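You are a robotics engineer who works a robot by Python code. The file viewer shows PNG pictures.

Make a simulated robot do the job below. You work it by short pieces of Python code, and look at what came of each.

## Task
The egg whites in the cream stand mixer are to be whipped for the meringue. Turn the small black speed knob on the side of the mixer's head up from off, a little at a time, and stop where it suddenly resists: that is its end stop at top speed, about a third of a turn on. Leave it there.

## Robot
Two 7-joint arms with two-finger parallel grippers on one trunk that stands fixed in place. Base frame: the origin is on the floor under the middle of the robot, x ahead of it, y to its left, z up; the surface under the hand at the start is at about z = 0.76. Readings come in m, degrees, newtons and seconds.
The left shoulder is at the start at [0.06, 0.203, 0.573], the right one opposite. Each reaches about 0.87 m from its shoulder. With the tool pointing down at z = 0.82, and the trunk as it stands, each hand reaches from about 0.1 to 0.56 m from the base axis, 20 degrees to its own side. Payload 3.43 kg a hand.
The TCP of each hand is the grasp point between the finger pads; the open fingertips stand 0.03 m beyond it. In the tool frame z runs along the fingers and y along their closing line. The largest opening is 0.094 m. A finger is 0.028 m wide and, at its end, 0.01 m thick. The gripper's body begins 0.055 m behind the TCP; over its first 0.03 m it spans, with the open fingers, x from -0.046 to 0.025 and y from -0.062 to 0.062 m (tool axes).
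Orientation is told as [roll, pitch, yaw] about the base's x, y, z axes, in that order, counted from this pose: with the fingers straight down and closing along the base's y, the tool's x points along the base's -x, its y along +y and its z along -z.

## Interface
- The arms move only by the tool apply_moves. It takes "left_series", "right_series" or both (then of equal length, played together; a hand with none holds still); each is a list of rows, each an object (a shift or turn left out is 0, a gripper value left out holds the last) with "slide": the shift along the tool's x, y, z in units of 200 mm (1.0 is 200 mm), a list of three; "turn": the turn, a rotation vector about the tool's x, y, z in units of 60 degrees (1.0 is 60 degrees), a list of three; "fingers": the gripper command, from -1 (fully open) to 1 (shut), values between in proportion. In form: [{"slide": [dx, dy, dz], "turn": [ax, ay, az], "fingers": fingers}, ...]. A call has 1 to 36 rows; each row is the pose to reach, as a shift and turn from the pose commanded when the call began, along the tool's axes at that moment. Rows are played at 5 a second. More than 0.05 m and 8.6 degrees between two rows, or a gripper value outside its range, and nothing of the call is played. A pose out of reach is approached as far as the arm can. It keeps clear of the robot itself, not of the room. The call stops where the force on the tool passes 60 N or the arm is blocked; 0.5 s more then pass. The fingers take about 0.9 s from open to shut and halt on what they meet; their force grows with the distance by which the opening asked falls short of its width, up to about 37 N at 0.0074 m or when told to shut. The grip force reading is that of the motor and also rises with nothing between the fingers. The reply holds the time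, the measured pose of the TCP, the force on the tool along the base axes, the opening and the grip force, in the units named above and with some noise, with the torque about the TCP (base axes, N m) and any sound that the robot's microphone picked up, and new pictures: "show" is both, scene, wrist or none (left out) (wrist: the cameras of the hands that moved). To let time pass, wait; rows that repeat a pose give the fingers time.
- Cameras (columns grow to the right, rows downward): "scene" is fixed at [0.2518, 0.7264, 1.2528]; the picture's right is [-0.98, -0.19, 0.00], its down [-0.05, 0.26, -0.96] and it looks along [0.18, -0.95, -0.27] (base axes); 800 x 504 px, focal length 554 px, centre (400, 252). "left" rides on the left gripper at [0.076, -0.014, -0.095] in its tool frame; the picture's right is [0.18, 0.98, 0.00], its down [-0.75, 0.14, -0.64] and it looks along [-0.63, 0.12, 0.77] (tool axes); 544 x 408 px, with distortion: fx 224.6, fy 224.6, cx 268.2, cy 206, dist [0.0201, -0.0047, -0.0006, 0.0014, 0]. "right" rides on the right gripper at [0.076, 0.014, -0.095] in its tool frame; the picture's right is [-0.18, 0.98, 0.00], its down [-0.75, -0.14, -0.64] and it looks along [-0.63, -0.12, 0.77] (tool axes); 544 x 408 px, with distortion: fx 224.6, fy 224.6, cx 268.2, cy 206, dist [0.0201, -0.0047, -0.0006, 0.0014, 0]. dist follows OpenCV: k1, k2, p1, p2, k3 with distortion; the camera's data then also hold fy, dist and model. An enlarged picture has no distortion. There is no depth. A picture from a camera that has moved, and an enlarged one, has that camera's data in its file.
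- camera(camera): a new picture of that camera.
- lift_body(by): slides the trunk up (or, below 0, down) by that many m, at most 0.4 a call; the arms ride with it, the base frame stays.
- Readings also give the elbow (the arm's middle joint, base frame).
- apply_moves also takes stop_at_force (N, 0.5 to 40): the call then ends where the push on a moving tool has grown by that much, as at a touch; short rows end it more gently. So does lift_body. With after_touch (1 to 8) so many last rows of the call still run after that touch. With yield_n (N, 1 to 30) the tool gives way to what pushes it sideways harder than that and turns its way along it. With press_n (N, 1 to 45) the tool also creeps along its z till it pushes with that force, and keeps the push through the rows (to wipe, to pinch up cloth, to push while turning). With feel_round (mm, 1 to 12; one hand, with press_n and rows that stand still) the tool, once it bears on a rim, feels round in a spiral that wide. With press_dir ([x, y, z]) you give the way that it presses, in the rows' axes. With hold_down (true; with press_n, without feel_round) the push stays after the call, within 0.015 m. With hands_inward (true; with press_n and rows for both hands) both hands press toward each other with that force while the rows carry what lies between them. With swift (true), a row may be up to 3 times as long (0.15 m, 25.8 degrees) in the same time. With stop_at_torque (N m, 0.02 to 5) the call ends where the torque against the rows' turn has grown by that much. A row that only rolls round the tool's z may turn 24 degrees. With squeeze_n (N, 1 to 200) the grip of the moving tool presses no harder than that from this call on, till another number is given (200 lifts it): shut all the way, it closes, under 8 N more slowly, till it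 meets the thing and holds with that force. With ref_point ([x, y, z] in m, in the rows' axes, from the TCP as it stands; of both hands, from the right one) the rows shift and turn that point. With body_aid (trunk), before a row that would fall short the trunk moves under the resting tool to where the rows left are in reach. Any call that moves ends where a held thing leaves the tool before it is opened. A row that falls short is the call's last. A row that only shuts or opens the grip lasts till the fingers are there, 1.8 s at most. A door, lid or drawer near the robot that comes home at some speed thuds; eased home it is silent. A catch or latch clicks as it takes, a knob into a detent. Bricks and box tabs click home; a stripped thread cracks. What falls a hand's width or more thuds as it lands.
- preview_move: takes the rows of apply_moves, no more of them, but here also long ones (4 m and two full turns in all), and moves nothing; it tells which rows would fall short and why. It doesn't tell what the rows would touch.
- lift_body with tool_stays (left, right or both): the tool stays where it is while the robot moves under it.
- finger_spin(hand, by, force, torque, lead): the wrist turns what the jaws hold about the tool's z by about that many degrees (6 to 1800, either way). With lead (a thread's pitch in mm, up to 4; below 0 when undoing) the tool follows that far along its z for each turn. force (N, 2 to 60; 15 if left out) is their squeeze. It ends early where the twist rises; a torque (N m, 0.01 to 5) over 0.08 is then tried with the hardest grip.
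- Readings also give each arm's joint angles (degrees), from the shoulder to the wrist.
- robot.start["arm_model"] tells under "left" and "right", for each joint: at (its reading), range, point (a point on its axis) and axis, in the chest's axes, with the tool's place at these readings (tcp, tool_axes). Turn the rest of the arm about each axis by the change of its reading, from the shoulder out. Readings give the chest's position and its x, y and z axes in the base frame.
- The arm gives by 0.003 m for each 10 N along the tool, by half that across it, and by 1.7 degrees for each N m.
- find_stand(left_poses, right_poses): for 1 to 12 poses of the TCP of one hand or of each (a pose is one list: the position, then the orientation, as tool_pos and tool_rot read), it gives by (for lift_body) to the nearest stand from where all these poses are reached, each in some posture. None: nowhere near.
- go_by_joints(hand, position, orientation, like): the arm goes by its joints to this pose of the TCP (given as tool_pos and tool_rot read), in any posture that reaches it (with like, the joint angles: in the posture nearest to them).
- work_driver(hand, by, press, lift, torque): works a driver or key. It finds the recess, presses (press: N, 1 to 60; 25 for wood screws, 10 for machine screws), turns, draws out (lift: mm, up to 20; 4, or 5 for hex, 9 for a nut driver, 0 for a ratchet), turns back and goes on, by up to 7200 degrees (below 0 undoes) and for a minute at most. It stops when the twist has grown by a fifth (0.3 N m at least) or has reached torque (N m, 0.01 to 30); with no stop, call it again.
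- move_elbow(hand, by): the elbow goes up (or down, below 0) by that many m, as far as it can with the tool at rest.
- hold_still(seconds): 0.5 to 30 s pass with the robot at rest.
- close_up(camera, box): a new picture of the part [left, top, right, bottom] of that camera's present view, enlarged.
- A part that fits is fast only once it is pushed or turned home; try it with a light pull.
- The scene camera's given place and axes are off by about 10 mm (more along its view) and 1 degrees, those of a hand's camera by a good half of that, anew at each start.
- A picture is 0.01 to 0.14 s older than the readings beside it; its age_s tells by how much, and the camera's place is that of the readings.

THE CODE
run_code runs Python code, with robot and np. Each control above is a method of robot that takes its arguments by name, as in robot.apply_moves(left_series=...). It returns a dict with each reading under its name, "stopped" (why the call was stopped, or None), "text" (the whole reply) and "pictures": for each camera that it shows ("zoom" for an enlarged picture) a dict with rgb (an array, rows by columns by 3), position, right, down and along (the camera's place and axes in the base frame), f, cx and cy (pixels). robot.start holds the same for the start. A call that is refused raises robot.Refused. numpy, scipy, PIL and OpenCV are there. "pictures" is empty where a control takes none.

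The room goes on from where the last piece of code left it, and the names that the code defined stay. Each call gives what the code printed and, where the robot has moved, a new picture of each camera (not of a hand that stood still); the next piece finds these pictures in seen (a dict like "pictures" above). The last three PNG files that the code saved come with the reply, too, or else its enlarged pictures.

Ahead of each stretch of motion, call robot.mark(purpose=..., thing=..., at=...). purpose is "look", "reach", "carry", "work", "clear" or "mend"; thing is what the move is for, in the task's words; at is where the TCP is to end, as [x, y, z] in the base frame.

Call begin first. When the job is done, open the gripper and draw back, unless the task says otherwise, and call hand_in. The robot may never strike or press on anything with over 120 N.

Request:
begin()

```text
The code runs in /workdir/runs/start0.
clock: 0.0
left_tool_pos: [0.4239, 0.2026, 0.856]
left_tool_rot: [0.1, 0.1, 0.0]
left_wrist_force: [0.2, 0.0, 0.3]
left_ft_torque: [0.02, -0.01, 0.0]
left_grip_width: 0.0941
left_finger_force: 0.1
left_joint angles: [-26.4, 12.5, -2.1, 59.4, -19.7, 115.2, 16.9]
left_elbow: [0.1588, 0.27, 0.8973]
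right_tool_pos: [0.4246, -0.2038, 0.8576]
right_tool_rot: [0.0, -0.1, 0.0]
right_wrist_force: [-0.5, 0.0, -0.8]
right_ft_torque: [0.02, 0.03, -0.02]
right_grip_width: 0.094
right_finger_force: 0.0
right_joint angles: [-45.2, 13.7, -28.5, 59.2, -13.9, 114.0, 11.9]
right_elbow: [0.1491, -0.2493, 0.9065]
trunk travel left (down, up): [-0.128, 0.122]
chest position: [0.0005, -0.0, 0.5725]
chest axes: [[1.0, 0.0, -0.002], [0.0, 1.0, 0.0], [0.002, 0.0, 1.0]]
at 0 s; pictures: scene, right, left
```

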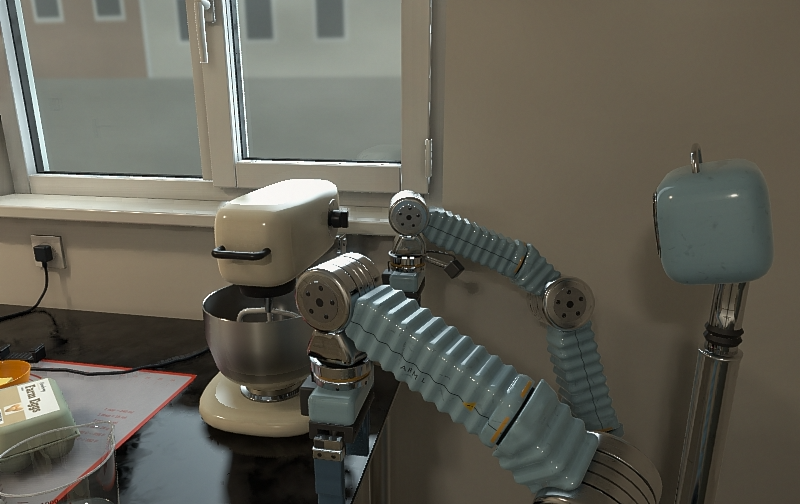

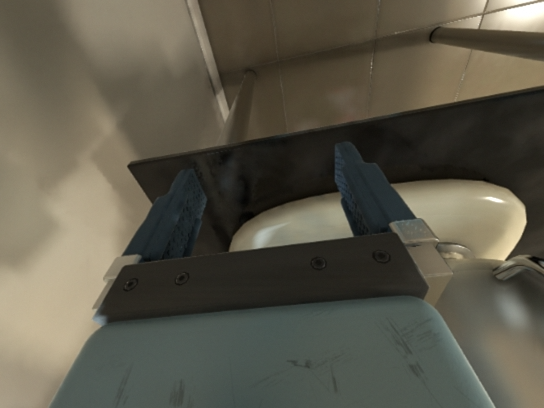

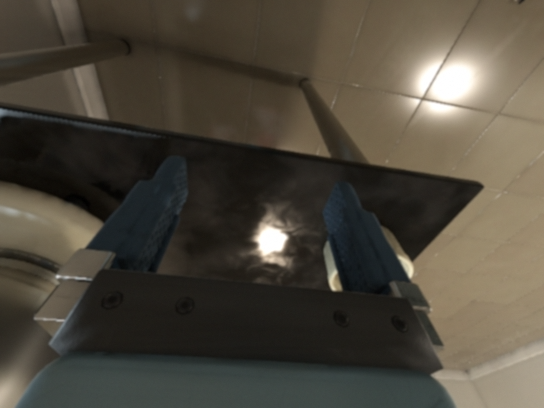

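```python
print(robot.start.keys())
print(robot.start['arm_model'])
for k,p in robot.start['pictures'].items():
    print(k,{a:b for a,b in p.items() if a!='rgb'})
z1=robot.close_up(camera='scene',box=[180,150,450,450])
z2=robot.close_up(camera='scene',box=[300,180,380,260])
for z in (z1,z2):
    print({a:b for a,b in z['pictures']['zoom'].items() if a!='rgb'}, z['pictures']['zoom']['rgb'].shape)
```

```text
dict_keys(['stopped', 'text', 'clock', 'left_tool_pos', 'left_tool_rot', 'left_wrist_force', 'left_ft_torque', 'left_grip_width', 'left_finger_force', 'left_joint angles', 'left_elbow', 'right_tool_pos', 'right_tool_rot', 'right_wrist_force', 'right_ft_torque', 'right_grip_width', 'right_finger_force', 'right_joint angles', 'right_elbow', 'trunk travel left (down, up)', 'chest position', 'chest axes', 'pictures', 'arm_model'])
{'left': {'at': [-26.42, 12.49, -2.15, 59.44, -19.72, 115.18, 16.93], 'range': [[-129.0, 129.0], [-84.0, 118.0], [-147.0, 147.0], [2.0, 147.0], [-164.0, 164.0], [-115.0, 115.0], [-172.0, 172.0]], 'point': [[0.0592, 0.1473, -0.1509], [0.0589, 0.2028, 0.0012], [0.0786, 0.228, 0.0991], [0.1572, 0.2702, 0.3251], [0.2343, 0.2595, 0.3996], [0.4206, 0.2028, 0.4918], [0.4208, 0.2028, 0.4218]], 'axis': [[-0.0019, 0.3429, 0.9394], [0.4455, 0.8413, -0.3062], [-0.1918, -0.2444, -0.9505], [0.4124, 0.8588, -0.304], [-0.8644, 0.2635, -0.4282], [0.2912, 0.9567, 0.001], [-0.0032, -0.0001, 1.0]], 'slides': [False, False, False, False, False, False, False], 'tcp': [0.4212, 0.2028, 0.2868], 'tool_axes': [[-1.0, -0.0001, -0.0032], [-0.0001, 1.0, 0.0001], [0.0032, 0.0001, -1.0]]}, 'right': {'at': [-45.23, 13.73, -28.55, 59.18, -13.9, 114.0, 11.91], 'range': [[-129.0, 129.0], [-84.0, 118.0], [-147.0, 147.0], [2.0, 147.0], [-164.0, 164.0], [-115.0, 115.0], [-172.0, 172.0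]], 'point': [[0.0592, -0.1473, -0.1509], [0.0589, -0.2028, 0.0012], [0.0759, -0.2208, 0.1011], [0.1499, -0.251, 0.3306], [0.2279, -0.2434, 0.4045], [0.4202, -0.2027, 0.4928], [0.4204, -0.2028, 0.4228]], 'axis': [[0.0019, 0.3429, -0.9394], [-0.7104, 0.6616, 0.2401], [0.1652, -0.1749, 0.9706], [-0.297, 0.9296, 0.2181], [0.8923, 0.1889, 0.41], [-0.2067, 0.9784, -0.001], [0.0038, -0.0002, -1.0]], 'slides': [False, False, False, False, False, False, False], 'tcp': [0.4209, -0.2028, 0.2878], 'tool_axes': [[-1.0, -0.0002, -0.0038], [-0.0002, 1.0, -0.0002], [0.0038, -0.0002, -1.0]]}}
scene {'position': array([0.2518, 0.7264, 1.2528]), 'right': array([-0.9814, -0.192 ,  0.    ]), 'down': array([-0.0514,  0.2629, -0.9634]), 'along': array([ 0.1849, -0.9455, -0.2679]), 'f': 554.5, 'cx': 400.0, 'cy': 252.0, 'age_s': 0.059}
right {'position': array([ 0.347 , -0.1892,  0.952 ]), 'right': array([1.833e-01, 9.831e-01, 1.000e-04]), 'down': array([ 0.7533, -0.1405,  0.6426]), 'along': array([ 0.6317, -0.1177, -0.7662]), 'f': 224.6, 'cx': 268.2, 'cy': 206.0, 'fy': 224.6, 'dist': array([ 0.0201, -0.0047, -0.0006,  0.0014,  0.    ]), 'model': 'radial', 'age_s': 0.016}
left {'position': array([0.3504, 0.1885, 0.9513]), 'right': array([-1.849e-01,  9.828e-01, -4.000e-04]), 'down': array([0.7534, 0.142 , 0.642 ]), 'along': array([ 0.631 ,  0.1184, -0.7667]), 'f': 224.6, 'cx': 268.2, 'cy': 206.0, 'fy': 224.6, 'dist': array([ 0.0201, -0.0047, -0.0006,  0.0014,  0.    ]), 'model': 'radial', 'age_s': 0.017}
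{'position': array([0.2518, 0.7264, 1.2528]), 'right': array([-0.9814, -0.192 ,  0.    ]), 'down': array([-0.0514,  0.2629, -0.9634]), 'along': array([ 0.1849, -0.9455, -0.2679]), 'f': 931.6, 'cx': 542.8, 'cy': 171.4, 'age_s': 0.059} (504, 800, 3)
{'position': array([0.2518, 0.7264, 1.2528]), 'right': array([-0.9814, -0.192 ,  0.    ]), 'down': array([-0.0514,  0.2629, -0.9634]), 'along': array([ 0.1849, -0.9455, -0.2679]), 'f': 3493.4, 'cx': 778.0, 'cy': 453.6, 'age_s': 0.059} (504, 800, 3)
at 0 s; pictures: 002_zoom.png, 003_zoom.png
```

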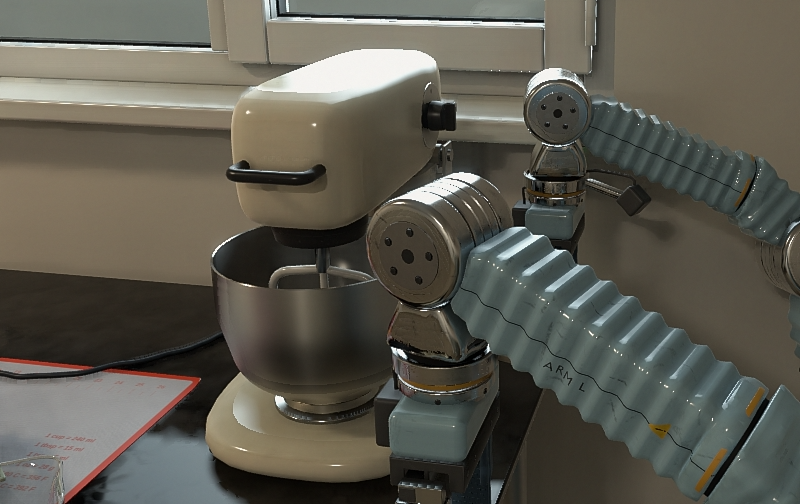

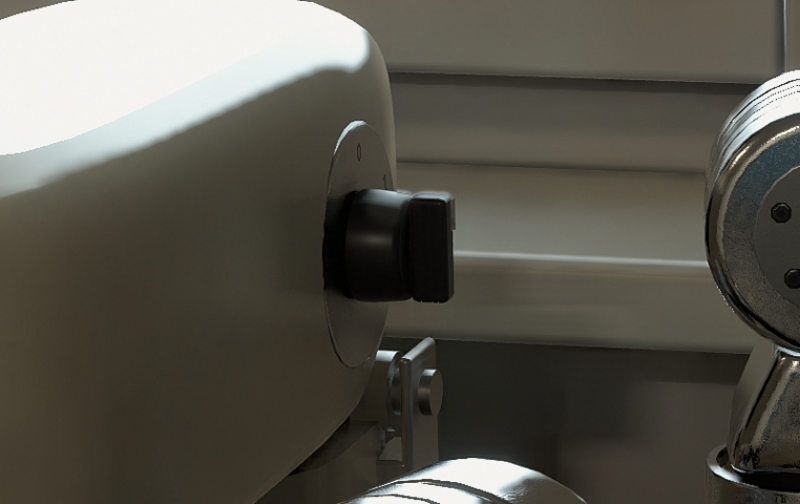

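```python
from PIL import Image
import cv2
def ray(p,u,v):
    if 'dist' in p and p.get('dist') is not None:
        K=np.array([[p['f'],0,p['cx']],[0,p.get('fy',p['f']),p['cy']],[0,0,1]])
        x,y=cv2.undistortPoints(np.array([[[u,v]]],float),K,np.array(p['dist']))[0,0]
    else:
        x,y=(u-p['cx'])/p['f'],(v-p['cy'])/p['f']
    d=np.array(p['along'])+x*np.array(p['right'])+y*np.array(p['down'])
    return np.array(p['position']),d/np.linalg.norm(d)
def onz(p,u,v,z):
    o,d=ray(p,u,v); return o+d*(z-o[2])/d[2]
def proj(p,X):
    r=np.array(X)-p['position']; c=np.array([r@p['right'],r@p['down'],r@p['along']])
    if 'dist' in p and p.get('dist') is not None:
        K=np.array([[p['f'],0,p['cx']],[0,p.get('fy',p['f']),p['cy']],[0,0,1]])
        return cv2.projectPoints(c[None],np.zeros(3),np.zeros(3),K,np.array(p['dist']))[0][0,0]
    return np.array([p['cx']+p['f']*c[0]/c[2],p['cy']+p['f']*c[1]/c[2]])
def gam(rgb,g=0.6): return (255*(rgb/255.)**g).astype(np.uint8)
za=robot.close_up(camera='scene',box=[195,165,365,305])['pictures']['zoom']
zb=robot.close_up(camera='scene',box=[190,280,400,445])['pictures']['zoom']
zc=robot.close_up(camera='right',box=[200,120,544,340])['pictures']['zoom']
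for n,z in (('a',za),('b',zb),('c',zc)):
    Image.fromarray(gam(z['rgb'],0.7)).save(n+'.png'); print(z['f'],z['cx'],z['cy'],z['rgb'].shape)
```

```text
1996.3 832.0 313.2 (504, 800, 3)
1693.8 720.7 -85.5 (504, 800, 3)
362.1 109.7 166.3 (410, 544, 3)
at 0 s; pictures: a.png, b.png, c.png
```

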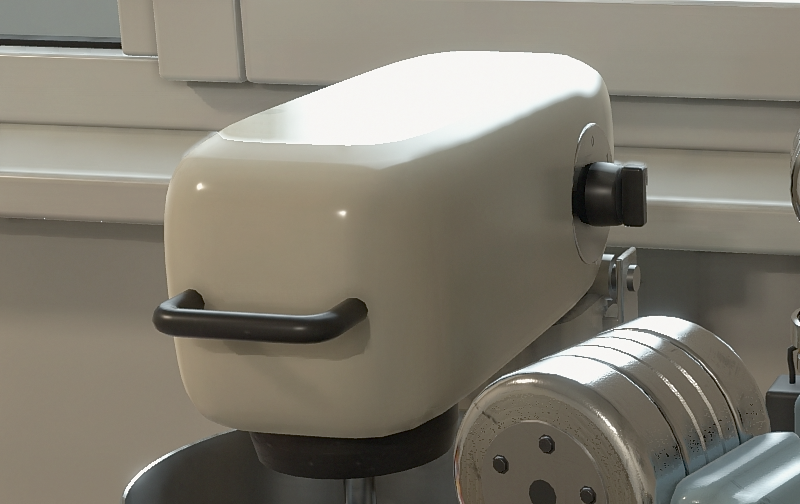

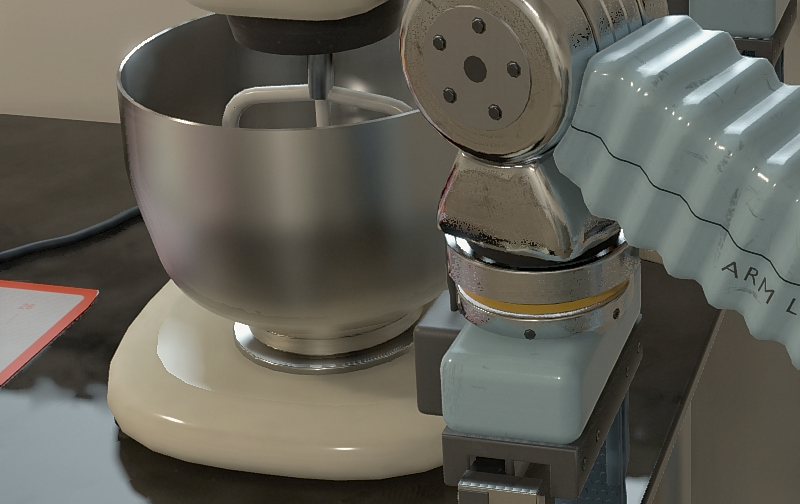

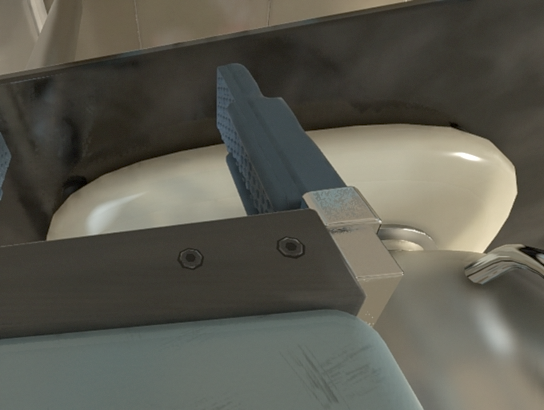

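```python
np.set_printoptions(precision=4,suppress=True)
for uv in [(48,235),(57,210),(80,188),(110,171),(160,157),(220,145),(310,130),(380,124),(440,127),(480,138),(510,160),(518,190),(505,225),(75,182),(455,125)]:
    print(uv,onz(zc,*uv,0.78))
print()
for uv in [(108,390),(115,350),(170,283),(135,440),(200,462),(280,477),(360,480),(440,468)]:
    print(uv,onz(zb,*uv,0.775))
print('edge',onz(zc,0,80,.76),onz(zc,430,0,.76),onz(zb,725,312,.76),onz(zb,645,500,.76))
k=z2['pictures']['zoom']
for uv in [(356,243),(410,246),(450,247),(358,121),(352,366)]:
    o,d=ray(k,*uv)
    print(uv,[o+d*(y-o[1])/d[1] for y in (-0.05,-0.1,-0.15,-0.2)])
# handle ends
for uv in [(192,297),(355,308)]:
    o,d=ray(za,*uv);print([o+d*(y-o[1])/d[1] for y in (0.05,0.1,0.15)])
for uv in [(321,100),(330,335)]:
    o,d=ray(zb,*uv);print([o+d*(y-o[1])/d[1] for y in (-0.05,0.0,0.05)])
```

```text
(48, 235) [ 0.5455 -0.2725  0.78  ]
(57, 210) [ 0.5208 -0.2586  0.78  ]
(80, 188) [ 0.5034 -0.2381  0.78  ]
(110, 171) [ 0.4926 -0.2161  0.78  ]
(160, 157) [ 0.4872 -0.1843  0.78  ]
(220, 145) [ 0.4846 -0.1485  0.78  ]
(310, 130) [ 0.4832 -0.098   0.78  ]
(380, 124) [ 0.4861 -0.0599  0.78  ]
(440, 127) [ 0.4946 -0.0257  0.78  ]
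(480, 138) [0.5072 0.0001 0.78  ]
(510, 160) [0.5287 0.0258 0.78  ]
(518, 190) [0.5579 0.044  0.78  ]
(505, 225) [0.5949 0.0532 0.78  ]
(75, 182) [ 0.4977 -0.24    0.78  ]
(455, 125) [ 0.4947 -0.0179  0.78  ]

(108, 390) [0.7182 0.0144 0.775 ]
(115, 350) [ 0.7361 -0.0235  0.775 ]
(170, 283) [ 0.7449 -0.1     0.775 ]
(135, 440) [0.6803 0.0541 0.775 ]
(200, 462) [0.6394 0.0653 0.775 ]
(280, 477) [0.5958 0.0695 0.775 ]
(360, 480) [0.5571 0.0644 0.775 ]
(440, 468) [0.523  0.0477 0.775 ]
edge [ 0.4298 -0.269   0.76  ] [ 0.428  -0.0415  0.76  ] [ 0.4217 -0.1558  0.76  ] [0.4248 0.0326 0.76  ]
(356, 243) [array([ 0.5055, -0.05  ,  1.0792]), array([ 0.5218, -0.1   ,  1.068 ]), array([ 0.5382, -0.15  ,  1.0568]), array([ 0.5545, -0.2   ,  1.0456])]
(410, 246) [array([ 0.4922, -0.05  ,  1.079 ]), array([ 0.5077, -0.1   ,  1.0678]), array([ 0.5232, -0.15  ,  1.0566]), array([ 0.5386, -0.2   ,  1.0454])]
(450, 247) [array([ 0.4824, -0.05  ,  1.0791]), array([ 0.4972, -0.1   ,  1.068 ]), array([ 0.5121, -0.15  ,  1.0568]), array([ 0.5269, -0.2   ,  1.0456])]
(358, 121) [array([ 0.504 , -0.05  ,  1.1084]), array([ 0.5203, -0.1   ,  1.0991]), array([ 0.5365, -0.15  ,  1.0898]), array([ 0.5527, -0.2   ,  1.0805])]
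(352, 366) [array([ 0.5075, -0.05  ,  1.049 ]), array([ 0.524 , -0.1   ,  1.0359]), array([ 0.5404, -0.15  ,  1.0228]), array([ 0.5569, -0.2   ,  1.0097])]
[array([0.6334, 0.05  , 1.0543]), array([0.6052, 0.1   , 1.0689]), array([0.577 , 0.15  , 1.0836])]
[array([0.567 , 0.05  , 1.0534]), array([0.5437, 0.1   , 1.0682]), array([0.5204, 0.15  , 1.0829])]
[array([ 0.6179, -0.05  ,  0.9201]), array([0.5943, 0.    , 0.9415]), array([0.5707, 0.05  , 0.963 ])]
[array([ 0.6219, -0.05  ,  0.7818]), array([0.5981, 0.    , 0.8122]), array([0.5743, 0.05  , 0.8425])]
at 0 s; pictures: none, as the robot has not moved
```

```python
from scipy.spatial.transform import Rotation as Rot, Slerp
R0=np.diag([-1.,1,-1])
def Rof(rpy): return Rot.from_euler('xyz',rpy,degrees=True).as_matrix()@R0
def rpyof(R): return Rot.from_matrix(R@R0.T).as_euler('xyz',degrees=True)
def row(p0,Ra,p,Rb,f=None):
    r={'slide':list(map(float,Ra.T@(np.array(p)-p0)/0.2)),'turn':list(map(float,Rot.from_matrix(Ra.T@Rb).as_rotvec(degrees=True)/60))}
    if f is not None: r['fingers']=float(f)
    return r
def fing(w): return 1-2*w/0.094
p0=np.array(robot.start['right_tool_pos']);Ra=Rof(robot.start['right_tool_rot'])
Rf=Rof([0,-90,0]);print(Rf)
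p1=np.array([0.43,-0.155,1.056])
N=18
sl=Slerp([0,1],Rot.from_matrix([Ra,Rf]))
rows=[]
for i in range(1,N+1):
    t=i/N;s=t*t*(3-2*t)
    rows.append(row(p0,Ra,p0+(p1-p0)*s+np.array([-0.015,0,0])*np.sin(np.pi*s),sl(s).as_matrix(),-1+(fing(0.056)+1)*s))
ext=[row(p0,Ra,[0.505,-0.155,1.056],Rf)]+[row(p0,Ra,[0.505,-0.155,1.056],Rf@Rot.from_euler('z',a,degrees=True).as_matrix()) for a in (30,60,90,120,145)]
r=robot.preview_move(right_series=rows+ext);print(r)
```

```text
[[-0.  0.  1.]
 [ 0.  1.  0.]
 [-1.  0. -0.]]
{'stopped': None, 'text': 'every row is in reach', 'every row is in reach': '', 'pictures': {}}
at 0 s; pictures: scene
```

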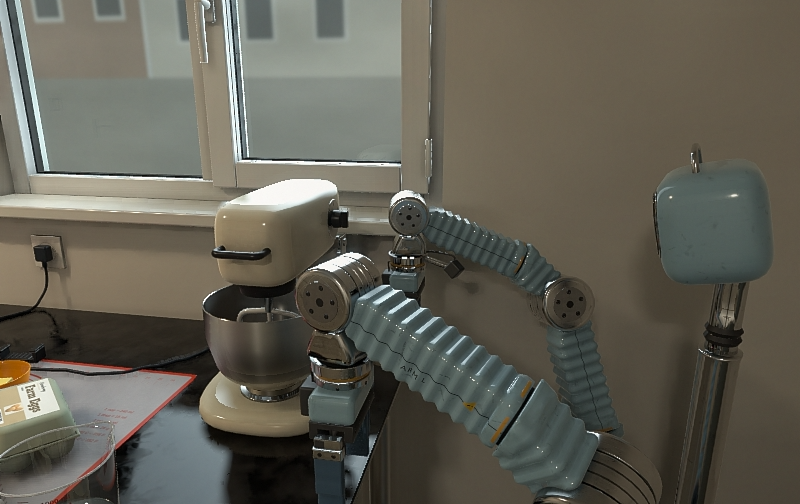

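```python
M=robot.start['arm_model']['right'];cp=np.array(robot.start['chest position']);CA=np.array(robot.start['chest axes']).T
def fk(q):
    T=np.eye(4);pts=[]
    for i in range(7):
        p=np.array(M['point'][i]);a=np.array(M['axis'][i])
        pts.append(cp+CA@(T[:3,:3]@p+T[:3,3]))
        R=Rot.from_rotvec(a*np.radians(q[i]-M['at'][i])).as_matrix()
        J=np.eye(4);J[:3,:3]=R;J[:3,3]=p-R@p;T=T@J
    return cp+CA@(T[:3,:3]@M['tcp']+T[:3,3]),CA@T[:3,:3]@np.array(M['tool_axes']).T,pts
def err(q,p,R):
    a,b,_=fk(q);return np.r_[p-a,0.3*Rot.from_matrix(R@b.T).as_rotvec()]
q=np.array(M['at'])
for r_ in rows+ext:
    p=p0+Ra@np.array(r_['slide'])*0.2;R=Ra@Rot.from_rotvec(np.array(r_['turn'])*60,degrees=True).as_matrix()
    for it in range(20):
        e=err(q,p,R);J=np.array([(e-err(q+0.01*np.eye(7)[j],p,R))/0.01 for j in range(7)]).T
        q=q+0.5*np.linalg.pinv(J)@e
    print(q.round(0),fk(q)[2][3])
print(onz(robot.start['pictures']['right'],228,118,0),onz(robot.start['pictures']['right'],128,163,0.76))
```

```text
[-45.  14. -29.  59. -14. 113.  12.] [ 0.1503 -0.2517  0.9029]
[-47.  12. -28.  60. -15. 112.  13.] [ 0.1442 -0.255   0.904 ]
[-48.  11. -28.  61. -17. 109.  14.] [ 0.1348 -0.2604  0.9054]
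[-51.   8. -27.  63. -20. 107.  16.] [ 0.1233 -0.2681  0.9064]
[-54.   5. -25.  65. -24. 103.  19.] [ 0.1107 -0.2778  0.9065]
[-57.   3. -23.  67. -28.  99.  22.] [ 0.0984 -0.289   0.9055]
[-59.  -0. -21.  69. -33.  95.  25.] [ 0.0872 -0.3009  0.9033]
[-61.  -3. -19.  72. -39.  91.  28.] [ 0.0776 -0.3125  0.9003]
[-63.  -5. -16.  75. -45.  86.  31.] [ 0.0697 -0.3232  0.8968]
[-64.  -7. -14.  78. -50.  81.  35.] [ 0.0633 -0.3325  0.8934]
[-65.  -9. -12.  81. -56.  77.  38.] [ 0.0582 -0.3401  0.8902]
[-65. -10. -11.  84. -62.  72.  41.] [ 0.0544 -0.3459  0.8876]
[-65. -11. -10.  86. -67.  67.  45.] [ 0.0514 -0.3501  0.8856]
[-64. -12.  -9.  88. -72.  63.  48.] [ 0.0494 -0.3528  0.8843]
[-64. -12.  -9.  90. -77.  60.  52.] [ 0.0481 -0.3542  0.8835]
[-64. -12.  -9.  91. -81.  57.  54.] [ 0.0473 -0.3549  0.8832]
[-63. -12.  -9.  92. -83.  56.  56.] [ 0.0469 -0.355   0.8831]
[-63. -12.  -9.  92. -84.  55.  57.] [ 0.0468 -0.3551  0.883 ]
[-60.  -4. -17.  84. -80.  44.  55.] [ 0.0744 -0.3167  0.899 ]
[-59.  -4. -17.  84. -80.  43.  85.] [ 0.0743 -0.3167  0.899 ]
[-59.  -4. -16.  84. -80.  43. 115.] [ 0.0743 -0.3166  0.8991]
[-59.  -4. -16.  84. -80.  43. 145.] [ 0.0742 -0.3165  0.8991]
[-58.  -4. -16.  84. -80.  43. 175.] [ 0.0741 -0.3164  0.8991]
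[-58.  -4. -16.  84. -80.  43. 200.] [ 0.0741 -0.3163  0.8992]
[ 0.6324 -0.4124  0.    ] [ 0.428  -0.3408  0.76  ]
at 0 s; pictures: none, as the robot has not moved
```

```python
def Rz(a): return Rot.from_euler('z',a,degrees=True).as_matrix()
def sim(poses,q=None):
    q=np.array(M['at']) if q is None else np.array(q,float);out=[]
    for p,R in poses:
        for it in range(15):
            e=err(q,p,R);J=np.array([(e-err(q+0.01*np.eye(7)[j],p,R))/0.01 for j in range(7)]).T
            q=q+0.5*np.linalg.pinv(J)@e
        out.append((q.copy(),fk(q)[2][3]))
    return out
def path(p1,roll,N=22,bul=(0,0,0)):
    sl=Slerp([0,1],Rot.from_matrix([Ra,Rf@Rz(roll)]));P=[]
    for i in range(1,N+1):
        t=i/N;s=t*t*(3-2*t)
        P.append((p0+(np.array(p1)-p0)*s+np.array(bul)*np.sin(np.pi*s),sl(s).as_matrix()))
    return P
for roll in (-45,-90,-179):
  for x in (0.43,0.45):
    o=sim(path([x,-0.155,1.056],roll))
    print(roll,x,o[-1][0].round(0),o[-1][1],min(e[1] for _,e in o), o[10][0].round(0))
zw=robot.close_up(camera='right',box=[120,0,320,150])['pictures']['zoom']
Image.fromarray(gam(zw['rgb'],0.7)).save('a.png')
```

```text
-45 0.43 [-68. -13. -12.  92. -86.  56.  12.] [ 0.0518 -0.3582  0.8817] -0.3581762558102616 [-64.  -0. -18.  73. -51.  90.  11.]
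-45 0.45 [-67. -11. -15.  90. -85.  53.  12.] [ 0.0568 -0.3486  0.8864] -0.3485701518730541 [-63.   1. -19.  71. -50.  88.  10.]
-90 0.43 [-72. -13. -15.  92. -86.  57. -33.] [ 0.055  -0.3601  0.8808] -0.36007015351805005 [-66.   3. -18.  72. -58.  95.  -9.]
-90 0.45 [-70. -11. -17.  90. -85.  54. -33.] [ 0.059  -0.3501  0.8857] -0.35005717102231687 [-65.   4. -19.  71. -58.  94. -10.]
-179 0.43 [ -76.  -13.  -18.   92.  -87.   58. -122.] [ 0.0599 -0.3629  0.8793] -0.3628531867028464 [-67.  13. -21.  72. -73. 107. -49.]
-179 0.45 [ -74.  -11.  -20.   90.  -86.   54. -122.] [ 0.0625 -0.3524  0.8846] -0.35243496860635304 [-66.  14. -22.  70. -73. 105. -50.]
at 0 s; pictures: a.png
```

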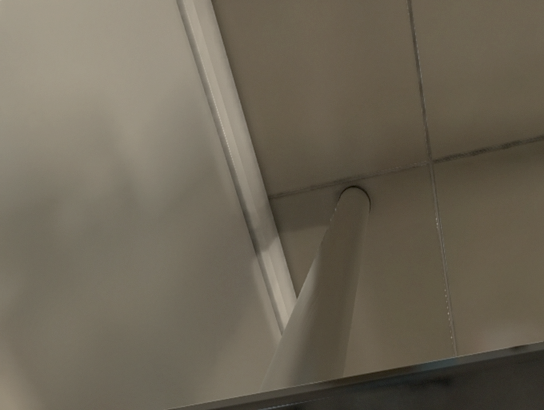

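```python
print(onz(zw,210,0,0),onz(zw,297,297,0),onz(zw,355,200,0),onz(zw,178,0,0.08),onz(zw,277,345,0.08))
def path2(p1,roll,N=22,bul=(0,0,0),a=1.0,b=1.0):
    P=[]
    for i in range(1,N+1):
        t=i/N;s=t*t*(3-2*t)
        R=Rof([0,-90*s**a,0])@Rz(roll*s**b)
        P.append((p0+(np.array(p1)-p0)*s+np.array(bul)*np.sin(np.pi*s),R))
    return P
for a in (0.7,1,1.5):
  for bul in ((0,0,0),(0,0.03,0)):
    o=sim(path2([0.445,-0.155,1.056],-90,a=a,bul=bul))
    print(a,bul,o[-1][0].round(0),o[-1][1],min(e[1] for _,e in o), o[10][0].round(0),max(q[5] for q,_ in o))
```

```text
[ 0.2714 -0.4008  0.    ] [ 0.6071 -0.3987  0.    ] [ 0.4989 -0.2838  0.    ] [ 0.2716 -0.4161  0.08  ] [ 0.6442 -0.4288  0.08  ]
0.7 (0, 0, 0) [-63. -11. -11.  90. -84.  53. -33.] [ 0.0518 -0.3485  0.8863] -0.3503987840575667 [-61.  -9. -15.  84. -52.  74.  -9.] 111.2886032494671
0.7 (0, 0.03, 0) [-64. -11. -11.  90. -84.  53. -33.] [ 0.0527 -0.3492  0.8861] -0.3491561668513666 [-63.  -6. -14.  83. -52.  75.  -6.] 111.28539882244681
1 (0, 0, 0) [-62. -11. -10.  90. -84.  53. -33.] [ 0.0512 -0.3481  0.8865] -0.34808306162132047 [-59.  -2. -17.  72. -42.  84. -17.] 113.46691466888524
1 (0, 0.03, 0) [-64. -11. -11.  90. -84.  53. -33.] [ 0.0525 -0.349   0.8861] -0.3490064024087113 [-61.   0. -16.  71. -42.  84. -13.] 113.46371574912685
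1.5 (0, 0, 0) [-62. -11. -10.  90. -84.  53. -33.] [ 0.0507 -0.3478  0.8867] -0.34778031317728386 [-54.   7. -19.  55. -31.  98. -25.] 115.2926302494372
1.5 (0, 0.03, 0) [-64. -11. -11.  90. -84.  53. -33.] [ 0.0524 -0.3489  0.8862] -0.34892893648021056 [-56.  10. -19.  54. -31.  99. -22.] 115.26652234448392
at 0 s; pictures: none, as the robot has not moved
```

```python
def jac(q):
    p,R,_=fk(q);return np.array([(-err(q+0.01*np.eye(7)[j],p,R))/0.01 for j in range(7)]).T
def swivel(q,ytarget):
    q=np.array(q,float);p,R,_=fk(q)
    for it in range(400):
        if fk(q)[2][3][1]>=ytarget:break
        n=np.linalg.svd(jac(q))[2][-1]
        if fk(q+n)[2][3][1]<fk(q)[2][3][1]: n=-n
        q=q+n; q=q+np.linalg.pinv(jac(q))@err(q,p,R)
    return q
P=path([0.44,-0.155,1.056],-90)
tail=[(np.array([0.505,-0.155,1.056]),Rf@Rz(a)) for a in (-90,-60,-30,0,30,50)]
for yt in (-0.23,-0.2,-0.18):
    qs=swivel(M['at'],yt);o=sim(P+tail,qs)
    print(yt,qs.round(0),fk(qs)[2][3],'->',o[21][0].round(0),o[21][1],o[-1][0].round(0),o[-1][1])
o=sim(P[:11]);print('half',o[-1])
qs=swivel(o[-1][0],-0.22);o=sim(P[11:]+tail,qs);print(qs.round(0),fk(qs)[2][3],o[10],o[-1])
cp0=cp.copy()
for dz in (-0.05,-0.08):
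    cp=cp0+[0,0,dz];o=sim([(p0,Ra)]+P+tail);print(dz,o[0][0].round(0),o[22],o[-1],min(e[1] for _,e in o))
cp=cp0
```

```text
-0.23 [-59.  17. -50.  59.  -8. 113.   7.] [ 0.1459 -0.2299  0.9066] -> [-95. -14. -33.  91. -92.  62. -33.] [ 0.0845 -0.3697  0.8746] [-92.  -6. -45.  84. -84.  47. 106.] [ 0.0855 -0.327   0.8945]
-0.2 [-68.  22. -71.  59.   1. 113.  -1.] [ 0.1437 -0.1996  0.9082] -> [-127.  -24.  -49.   91. -105.   76.  -35.] [ 0.151  -0.3851  0.8519] [-146.  -32.  -63.   84. -115.   78.  100.] [ 0.2162 -0.3673  0.8333]
-0.18 [-71.  26. -81.  59.   7. 113.  -6.] [ 0.1455 -0.1787  0.9069] -> [-156.   22. -132.   91.  -47.   30.  -49.] [-0.0285 -0.2504  0.9039] [-120.   27. -115.   83.   -7.   20.   61.] [ 0.0149 -0.1774  0.9149]
half (array([-65.2428,   3.7346, -18.5653,  71.5817, -58.0483,  94.2718,
        -9.1006]), array([ 0.0938, -0.2756,  0.9092]))
[-115.   16.  -89.   72.  -37.   83.  -19.] [ 0.0516 -0.2183  0.9183] (array([-162.725 ,   19.8408, -134.319 ,   90.8189,  -54.3728,   32.3833,
        -44.734 ]), array([-0.0212, -0.2673,  0.9029])) (array([-131.1462,   18.0868, -112.9647,   83.5133,  -42.4271,   24.7312,
         86.9662]), array([ 0.0235, -0.2296,  0.9158]))
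-0.05 [-40.  23. -29.  35. -11. 128.   6.] (array([-78.1857,  -6.5801, -21.8354,  76.84  , -79.8857,  57.794 ,
       -42.999 ]), array([ 0.0715, -0.3289,  0.8446])) (array([-73.9365,   1.7477, -31.8789,  68.7218, -68.6837,  45.9894,
        91.8504]), array([ 0.0894, -0.2877,  0.8567])) -0.32890166463167536
-0.08 [ 16.  77. -22. -95.  17. 196. -12.] (array([  -11.0617, -2854.5738, -2603.6355,  2118.4882,  1140.0207,
        -997.0175,  1734.4401]), array([ 0.2143, -0.3148,  0.7809])) (array([  -16.8882, -2845.3624, -2594.3938,  2127.7314,  1123.9043,
       -1001.2749,  1867.4637]), array([ 0.2638, -0.274 ,  0.7624])) -0.42421627309196286
at 0 s; pictures: none, as the robot has not moved
```

```python
pw=np.array([0.452,-0.155,1.05]);Rw=Rof([0,-65,0])@Rz(-90)
sl=Slerp([0,1],Rot.from_matrix([Ra,Rw]));P=[];N=21
for i in range(1,N+1):
    t=i/N;s=t*t*(3-2*t)
    P.append((p0+(pw-p0)*s,sl(s).as_matrix()))
tail=[(np.array([0.468,-0.155,1.054]),Rof([0,-78,0])@Rz(-90)),(np.array([0.485,-0.155,1.056]),Rof([0,-88,0])@Rz(-90))]+[(np.array([0.505,-0.155,1.056]),Rf@Rz(a)) for a in (-90,-60,-30,0,30,50)]
for q,e in sim(P+tail):
    pts=fk(q)[2];print(q.round(0),e,round(np.linalg.norm(pts[5]-pts[1]),3))
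rows=[row(p0,Ra,p,R,-1+(fing(0.06)+1)*min(1,(i+1)/N)) for i,(p,R) in enumerate(P)]
print(robot.preview_move(right_series=rows+[row(p0,Ra,p,R) for p,R in tail])['text'])
```

```text
[-45.  14. -29.  59. -14. 114.  11.] [ 0.1524 -0.2501  0.9026] 0.611
[-46.  14. -28.  58. -15. 114.  10.] [ 0.1519 -0.2488  0.9029] 0.612
[-46.  14. -28.  58. -17. 113.   8.] [ 0.151  -0.2469  0.9034] 0.613
[-48.  14. -27.  57. -20. 113.   5.] [ 0.1496 -0.2447  0.9041] 0.615
[-49.  14. -26.  56. -23. 112.   2.] [ 0.1474 -0.2424  0.905 ] 0.617
[-51.  14. -25.  56. -27. 111.  -2.] [ 0.1443 -0.2404  0.906 ] 0.618
[-52.  14. -24.  55. -30. 110.  -6.] [ 0.1404 -0.2391  0.9071] 0.619
[-54.  13. -23.  55. -34. 108. -11.] [ 0.1356 -0.2389  0.9083] 0.619
[-56.  12. -22.  55. -38. 106. -15.] [ 0.13   -0.2401  0.9093] 0.618
[-58.  11. -21.  56. -42. 103. -20.] [ 0.1241 -0.2427  0.9102] 0.617
[-59.  10. -20.  57. -45. 100. -24.] [ 0.1181 -0.2466  0.9108] 0.615
[-61.   9. -19.  58. -48.  97. -29.] [ 0.1122 -0.2516  0.9111] 0.613
[-62.   8. -18.  59. -50.  93. -34.] [ 0.1068 -0.2574  0.9111] 0.61
[-63.   6. -17.  60. -52.  90. -38.] [ 0.102  -0.2633  0.9107] 0.608
[-63.   5. -16.  61. -53.  86. -43.] [ 0.098  -0.269   0.9101] 0.606
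[-63.   4. -16.  62. -54.  83. -47.] [ 0.0947 -0.2742  0.9094] 0.604
[-63.   3. -15.  62. -54.  80. -51.] [ 0.0921 -0.2786  0.9087] 0.603
[-63.   2. -15.  63. -54.  78. -55.] [ 0.0902 -0.282   0.9081] 0.602
[-63.   2. -15.  63. -54.  76. -57.] [ 0.089  -0.2844  0.9076] 0.602
[-63.   2. -15.  63. -53.  75. -59.] [ 0.0882 -0.2859  0.9073] 0.602
[-63.   2. -15.  63. -53.  74. -60.] [ 0.088  -0.2863  0.9072] 0.602
[-63.  -4. -15.  76. -66.  59. -49.] [ 0.0735 -0.3142  0.8999] 0.565
[-62.  -6. -16.  84. -79.  48. -37.] [ 0.0683 -0.325   0.8962] 0.539
[-60.  -4. -17.  84. -80.  44. -35.] [ 0.0746 -0.3168  0.899 ] 0.541
[-60.  -4. -17.  84. -80.  44.  -5.] [ 0.0745 -0.3168  0.899 ] 0.541
[-60.  -4. -17.  84. -80.  44.  25.] [ 0.0744 -0.3167  0.899 ] 0.541
[-59.  -4. -17.  84. -80.  43.  55.] [ 0.0743 -0.3166  0.899 ] 0.541
[-59.  -4. -16.  84. -80.  43.  85.] [ 0.0743 -0.3166  0.8991] 0.541
[-59.  -4. -16.  84. -80.  43. 105.] [ 0.0742 -0.3165  0.8991] 0.541
every row is in reach
at 0 s; pictures: scene
```

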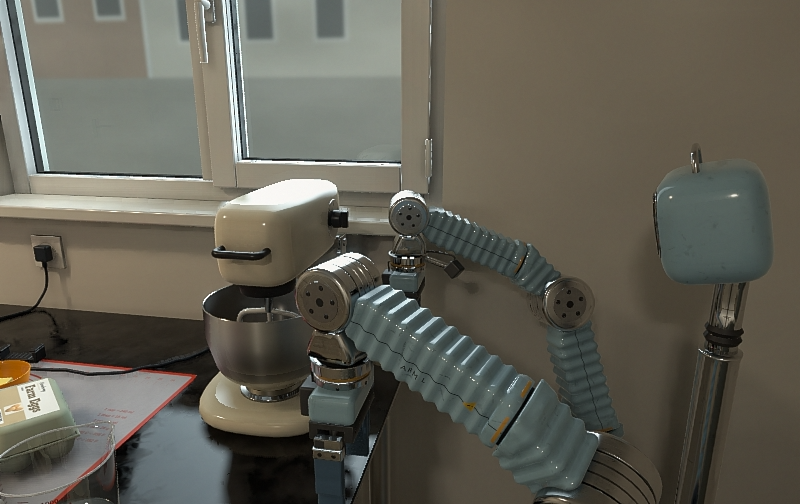

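```python
pw=np.array([0.445,-0.155,1.05])
P=[]
for i in range(1,N+1):
    t=i/N;s=t*t*(3-2*t)
    P.append((p0+(pw-p0)*s,sl(s).as_matrix()))
rows=[row(p0,Ra,p,R,-1+(fing(0.06)+1)*min(1,(i+1)/N)) for i,(p,R) in enumerate(P)]
robot.mark(purpose='reach',thing='speed knob',at=list(map(float,pw)))
r=robot.apply_moves(right_series=rows);print(r['text'])
pc,Rc=pw.copy(),Rw.copy()
```

```text
clock: 5.5
left_tool_pos: [0.4238, 0.2024, 0.8561]
left_tool_rot: [0.1, 0.2, 0.0]
left_wrist_force: [-0.4, 0.1, 0.1]
left_ft_torque: [0.01, 0.0, 0.04]
left_grip_width: 0.0941
left_finger_force: 0.0
left_joint angles: [-26.4, 12.6, -2.2, 59.4, -19.7, 115.2, 16.9]
left_elbow: [0.1588, 0.27, 0.8973]
right_tool_pos: [0.4436, -0.1534, 1.0507]
right_tool_rot: [-64.6, -0.2, 89.8]
right_wrist_force: [0.1, 0.0, -0.1]
right_ft_torque: [0.02, -0.01, 0.03]
right_grip_width: 0.0591
right_finger_force: 0.1
right_joint angles: [-62.7, 1.1, -12.5, 62.6, -54.2, 76.2, -59.0]
right_elbow: [0.086, -0.2876, 0.909]
right joints allow a turn about the tool's z of: [230.0, -110.0]
trunk travel left (down, up): [-0.128, 0.122]
chest position: [0.0003, -0.0, 0.5725]
chest axes: [[1.0, 0.0, -0.0016], [0.0, 1.0, 0.0], [0.0016, 0.0, 1.0]]
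at 6 s; pictures: scene, right
```

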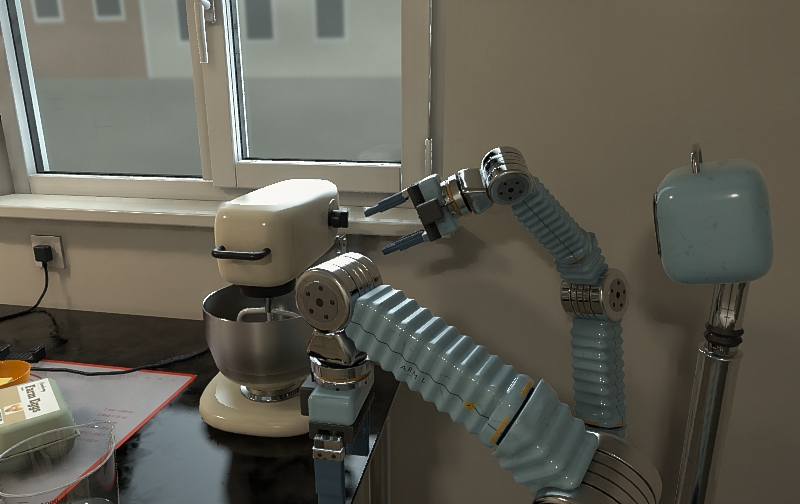

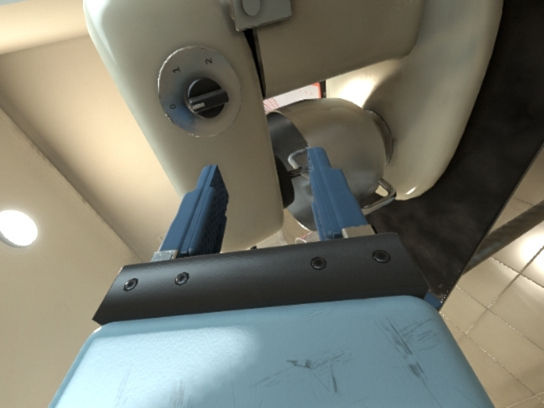

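```python
r1=r
h1=robot.close_up(camera='right',box=[130,35,270,145])['pictures']['zoom']
s1=robot.close_up(camera='scene',box=[315,180,445,262])['pictures']['zoom']
Image.fromarray(gam(h1['rgb'],0.7)).resize((1088,820),Image.LANCZOS).save('a.png')
Image.fromarray(gam(s1['rgb'],0.7)).resize((1600,1008),Image.LANCZOS).save('b.png')
for z in (h1,s1): print({a:b for a,b in z.items() if a!='rgb'},z['rgb'].shape)
full1=seen
```

```text
{'position': array([ 0.3514, -0.2292,  1.0777]), 'right': array([-0.4212,  0.187 , -0.8874]), 'down': array([-0.5162,  0.7551,  0.4042]), 'along': array([ 0.7458,  0.6284, -0.2215]), 'f': 847.7, 'cx': 527.9, 'cy': 638.0, 'age_s': 0.036} (410, 544, 3)
{'position': array([0.2518, 0.7264, 1.2528]), 'right': array([-0.9814, -0.192 ,  0.    ]), 'down': array([-0.0514,  0.2629, -0.9634]), 'along': array([ 0.1849, -0.9455, -0.2679]), 'f': 3408.2, 'cx': 522.9, 'cy': 442.5, 'age_s': 0.079} (504, 800, 3)
at 6 s; pictures: a.png, b.png
```

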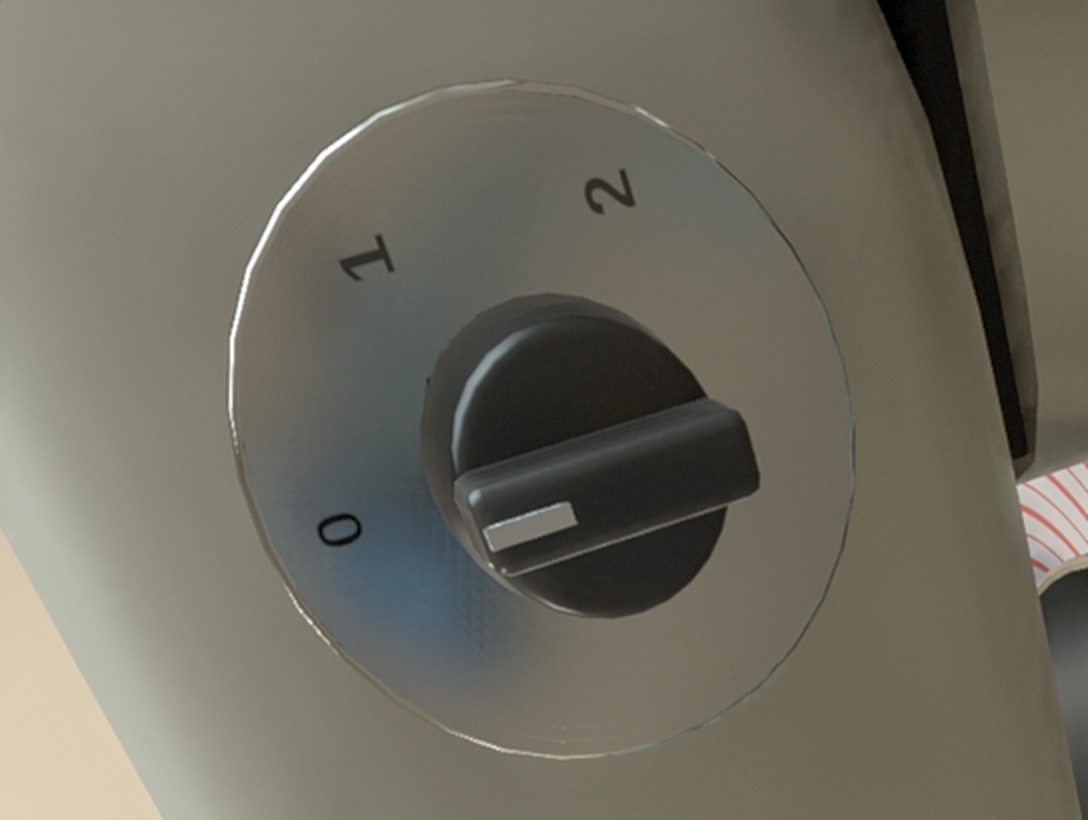

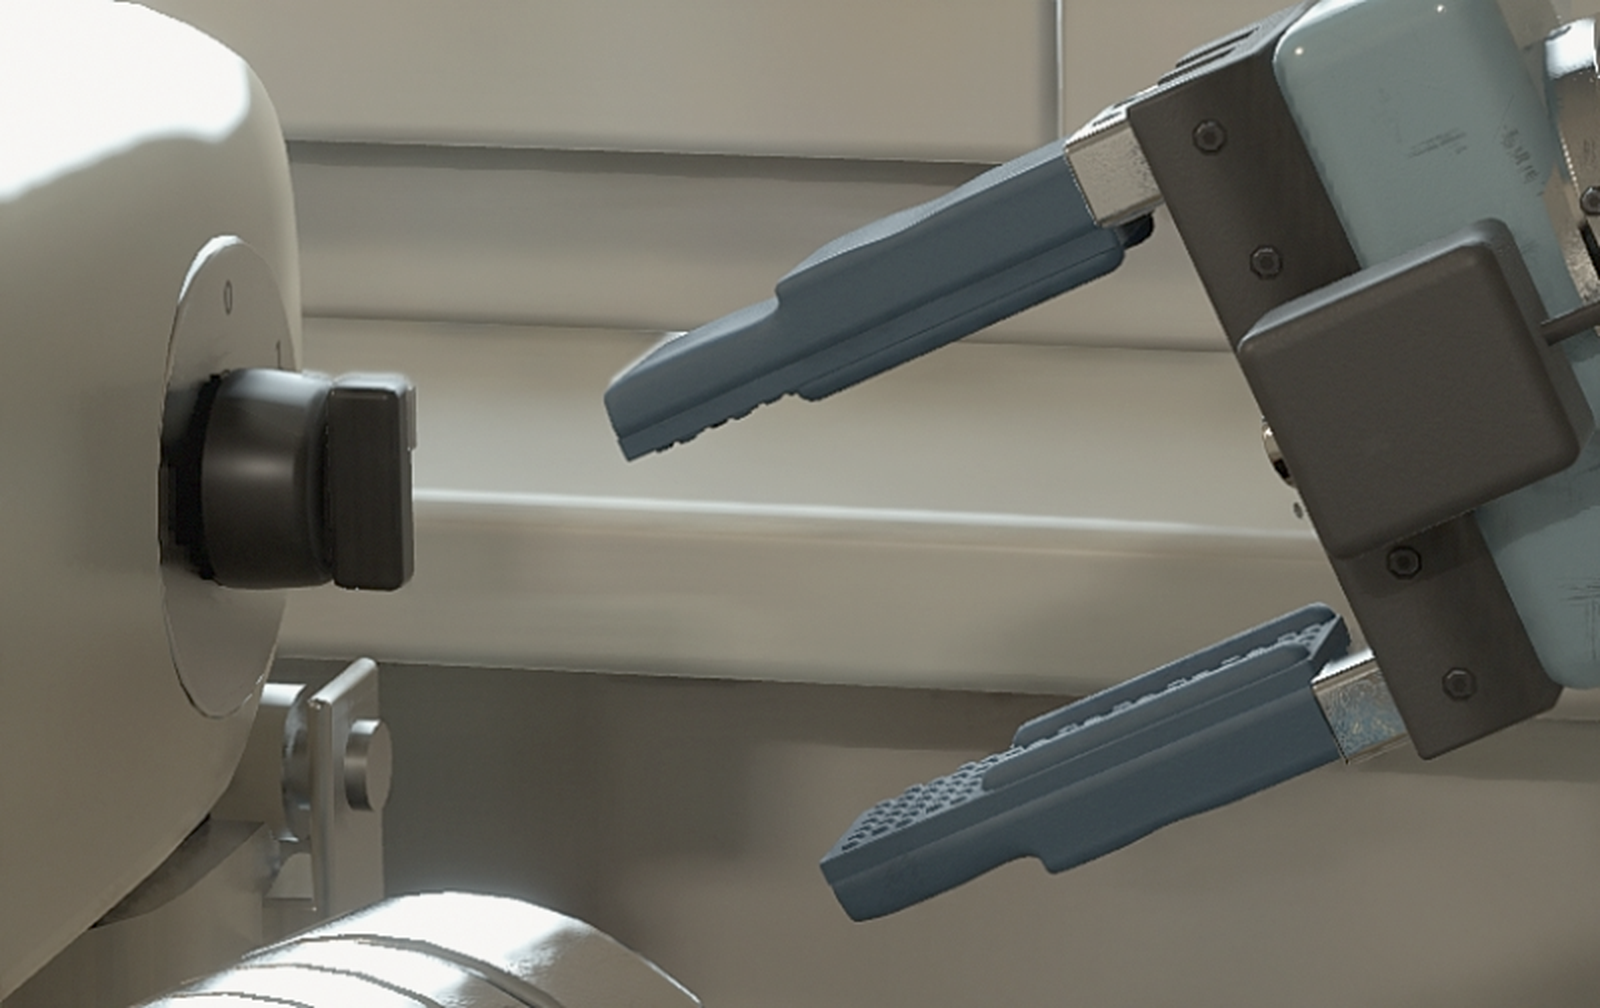

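```python
pm=np.array(r1['right_tool_pos']);Rm=Rof(r1['right_tool_rot'])
tips=[pm+Rm@[0,s*0.0296,0.03] for s in (-1,1)]
print([proj(s1,t)*2 for t in tips])
off=(np.mean([proj(s1,t)*2 for t in tips],0)-np.array([(646+839)/2,(436+837)/2]));print(off)
def tri(rs):
    A=np.zeros((3,3));b=np.zeros(3)
    for o,d in rs:
        Pm=np.eye(3)-np.outer(d,d);A+=Pm;b+=Pm@o
    X=np.linalg.solve(A,b);return X,[np.linalg.norm(np.cross(X-o,d)) for o,d in rs]
for nm,a,b in (('zero',(340,530),(228,298)),('mark',(531,528),(413,416)),('one',(368,258),(280,355))):
    print(nm,tri([ray(h1,a[0]/2,a[1]/2),ray(s1,*((np.array(b)+off)/2))]))
from scipy.optimize import least_squares
ch=[(229,400),(245,270),(320,158),(440,90),(520,81),(640,110),(750,190),(825,300),(855,430),(835,570),(770,680),(660,745),(565,757),(460,735),(360,668),(285,585),(240,470)]
cs=[(225,236),(190,270),(165,370),(160,480),(167,620),(190,700),(218,717),(255,690),(283,610),(290,360),(265,272)]
def onplane(o,d,c,n): return o+d*((c-o)@n)/(d@n)
def res(x,useS=True):
    c=x[:3];n=np.array([1,x[3],x[4]]);n/=np.linalg.norm(n);out=[]
    for u,v in ch: out.append(np.linalg.norm(onplane(*ray(h1,u/2,v/2),c,n)-c)-x[5])
    e1=np.cross(n,[0,0,1]);e1/=np.linalg.norm(e1);e2=np.cross(n,e1)
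    th=np.linspace(0,2*np.pi,3000);C=c+x[5]*(np.outer(np.cos(th),e1)+np.outer(np.sin(th),e2))
    for uv in cs:
        o,d=ray(s1,*((np.array(uv)+off)/2))
        sg=np.sign(np.linalg.norm(onplane(o,d,c,n)-c)-x[5])
        out.append(sg*np.min(np.linalg.norm(np.cross(C-o,d),axis=1)))
    return np.array(out)*1000
f=least_squares(res,[0.54,-0.155,1.06,0,0,0.033],diff_step=None,x_scale=[1e-3,1e-3,1e-3,1e-2,1e-2,1e-3]);print(f.x,f.fun.round(2))
ht=robot.close_up(camera='right',box=[180,120,360,260])['pictures']['zoom']
im=cv2.resize(gam(ht['rgb'],0.7),None,fx=2,fy=2,interpolation=cv2.INTER_CUBIC)
for s in (-1,1):
    for xx in (-0.007,0,0.007):
        uv=proj(ht,pm+Rm@[xx,s*0.0296,0.03])*2;cv2.circle(im,tuple(int(a) for a in uv),3,(255,0,0),-1);print(uv)
Image.fromarray(im).save('a.png');print(ht['f'])
```

```text
[array([616.0837, 428.8983]), array([801.7476, 819.2528])]
[-33.5844 -12.4245]
zero (array([ 0.5548, -0.191 ,  1.0741]), [np.float64(0.0007866364959197981), np.float64(0.0007866364959198522)])
mark (array([ 0.5279, -0.1913,  1.0582]), [np.float64(0.0005388088508203642), np.float64(0.0005388088508204427)])
one (array([ 0.5544, -0.213 ,  1.0615]), [np.float64(0.0010098611978016), np.float64(0.0010098611978018527)])
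[ 0.5559 -0.1912  1.0482 -0.0026 -0.0143  0.033 ] [-0.33 -0.09 -0.35 -0.29 -0.24 -0.2  -0.21 -0.01 -0.26 -0.37  0.09 -0.17
 -0.3  -0.25 -0.69 -0.2  -0.44  2.01  1.07 -0.22 -1.03 -0.29  0.97  0.89
  0.39 -0.02  0.1   0.62]
[288.9211 407.4664]
[270.348  357.8816]
[250.6405 305.2681]
[801.3749 328.2349]
[797.8229 273.7706]
[794.0431 215.8122]
658.9
at 6 s; pictures: a.png
```

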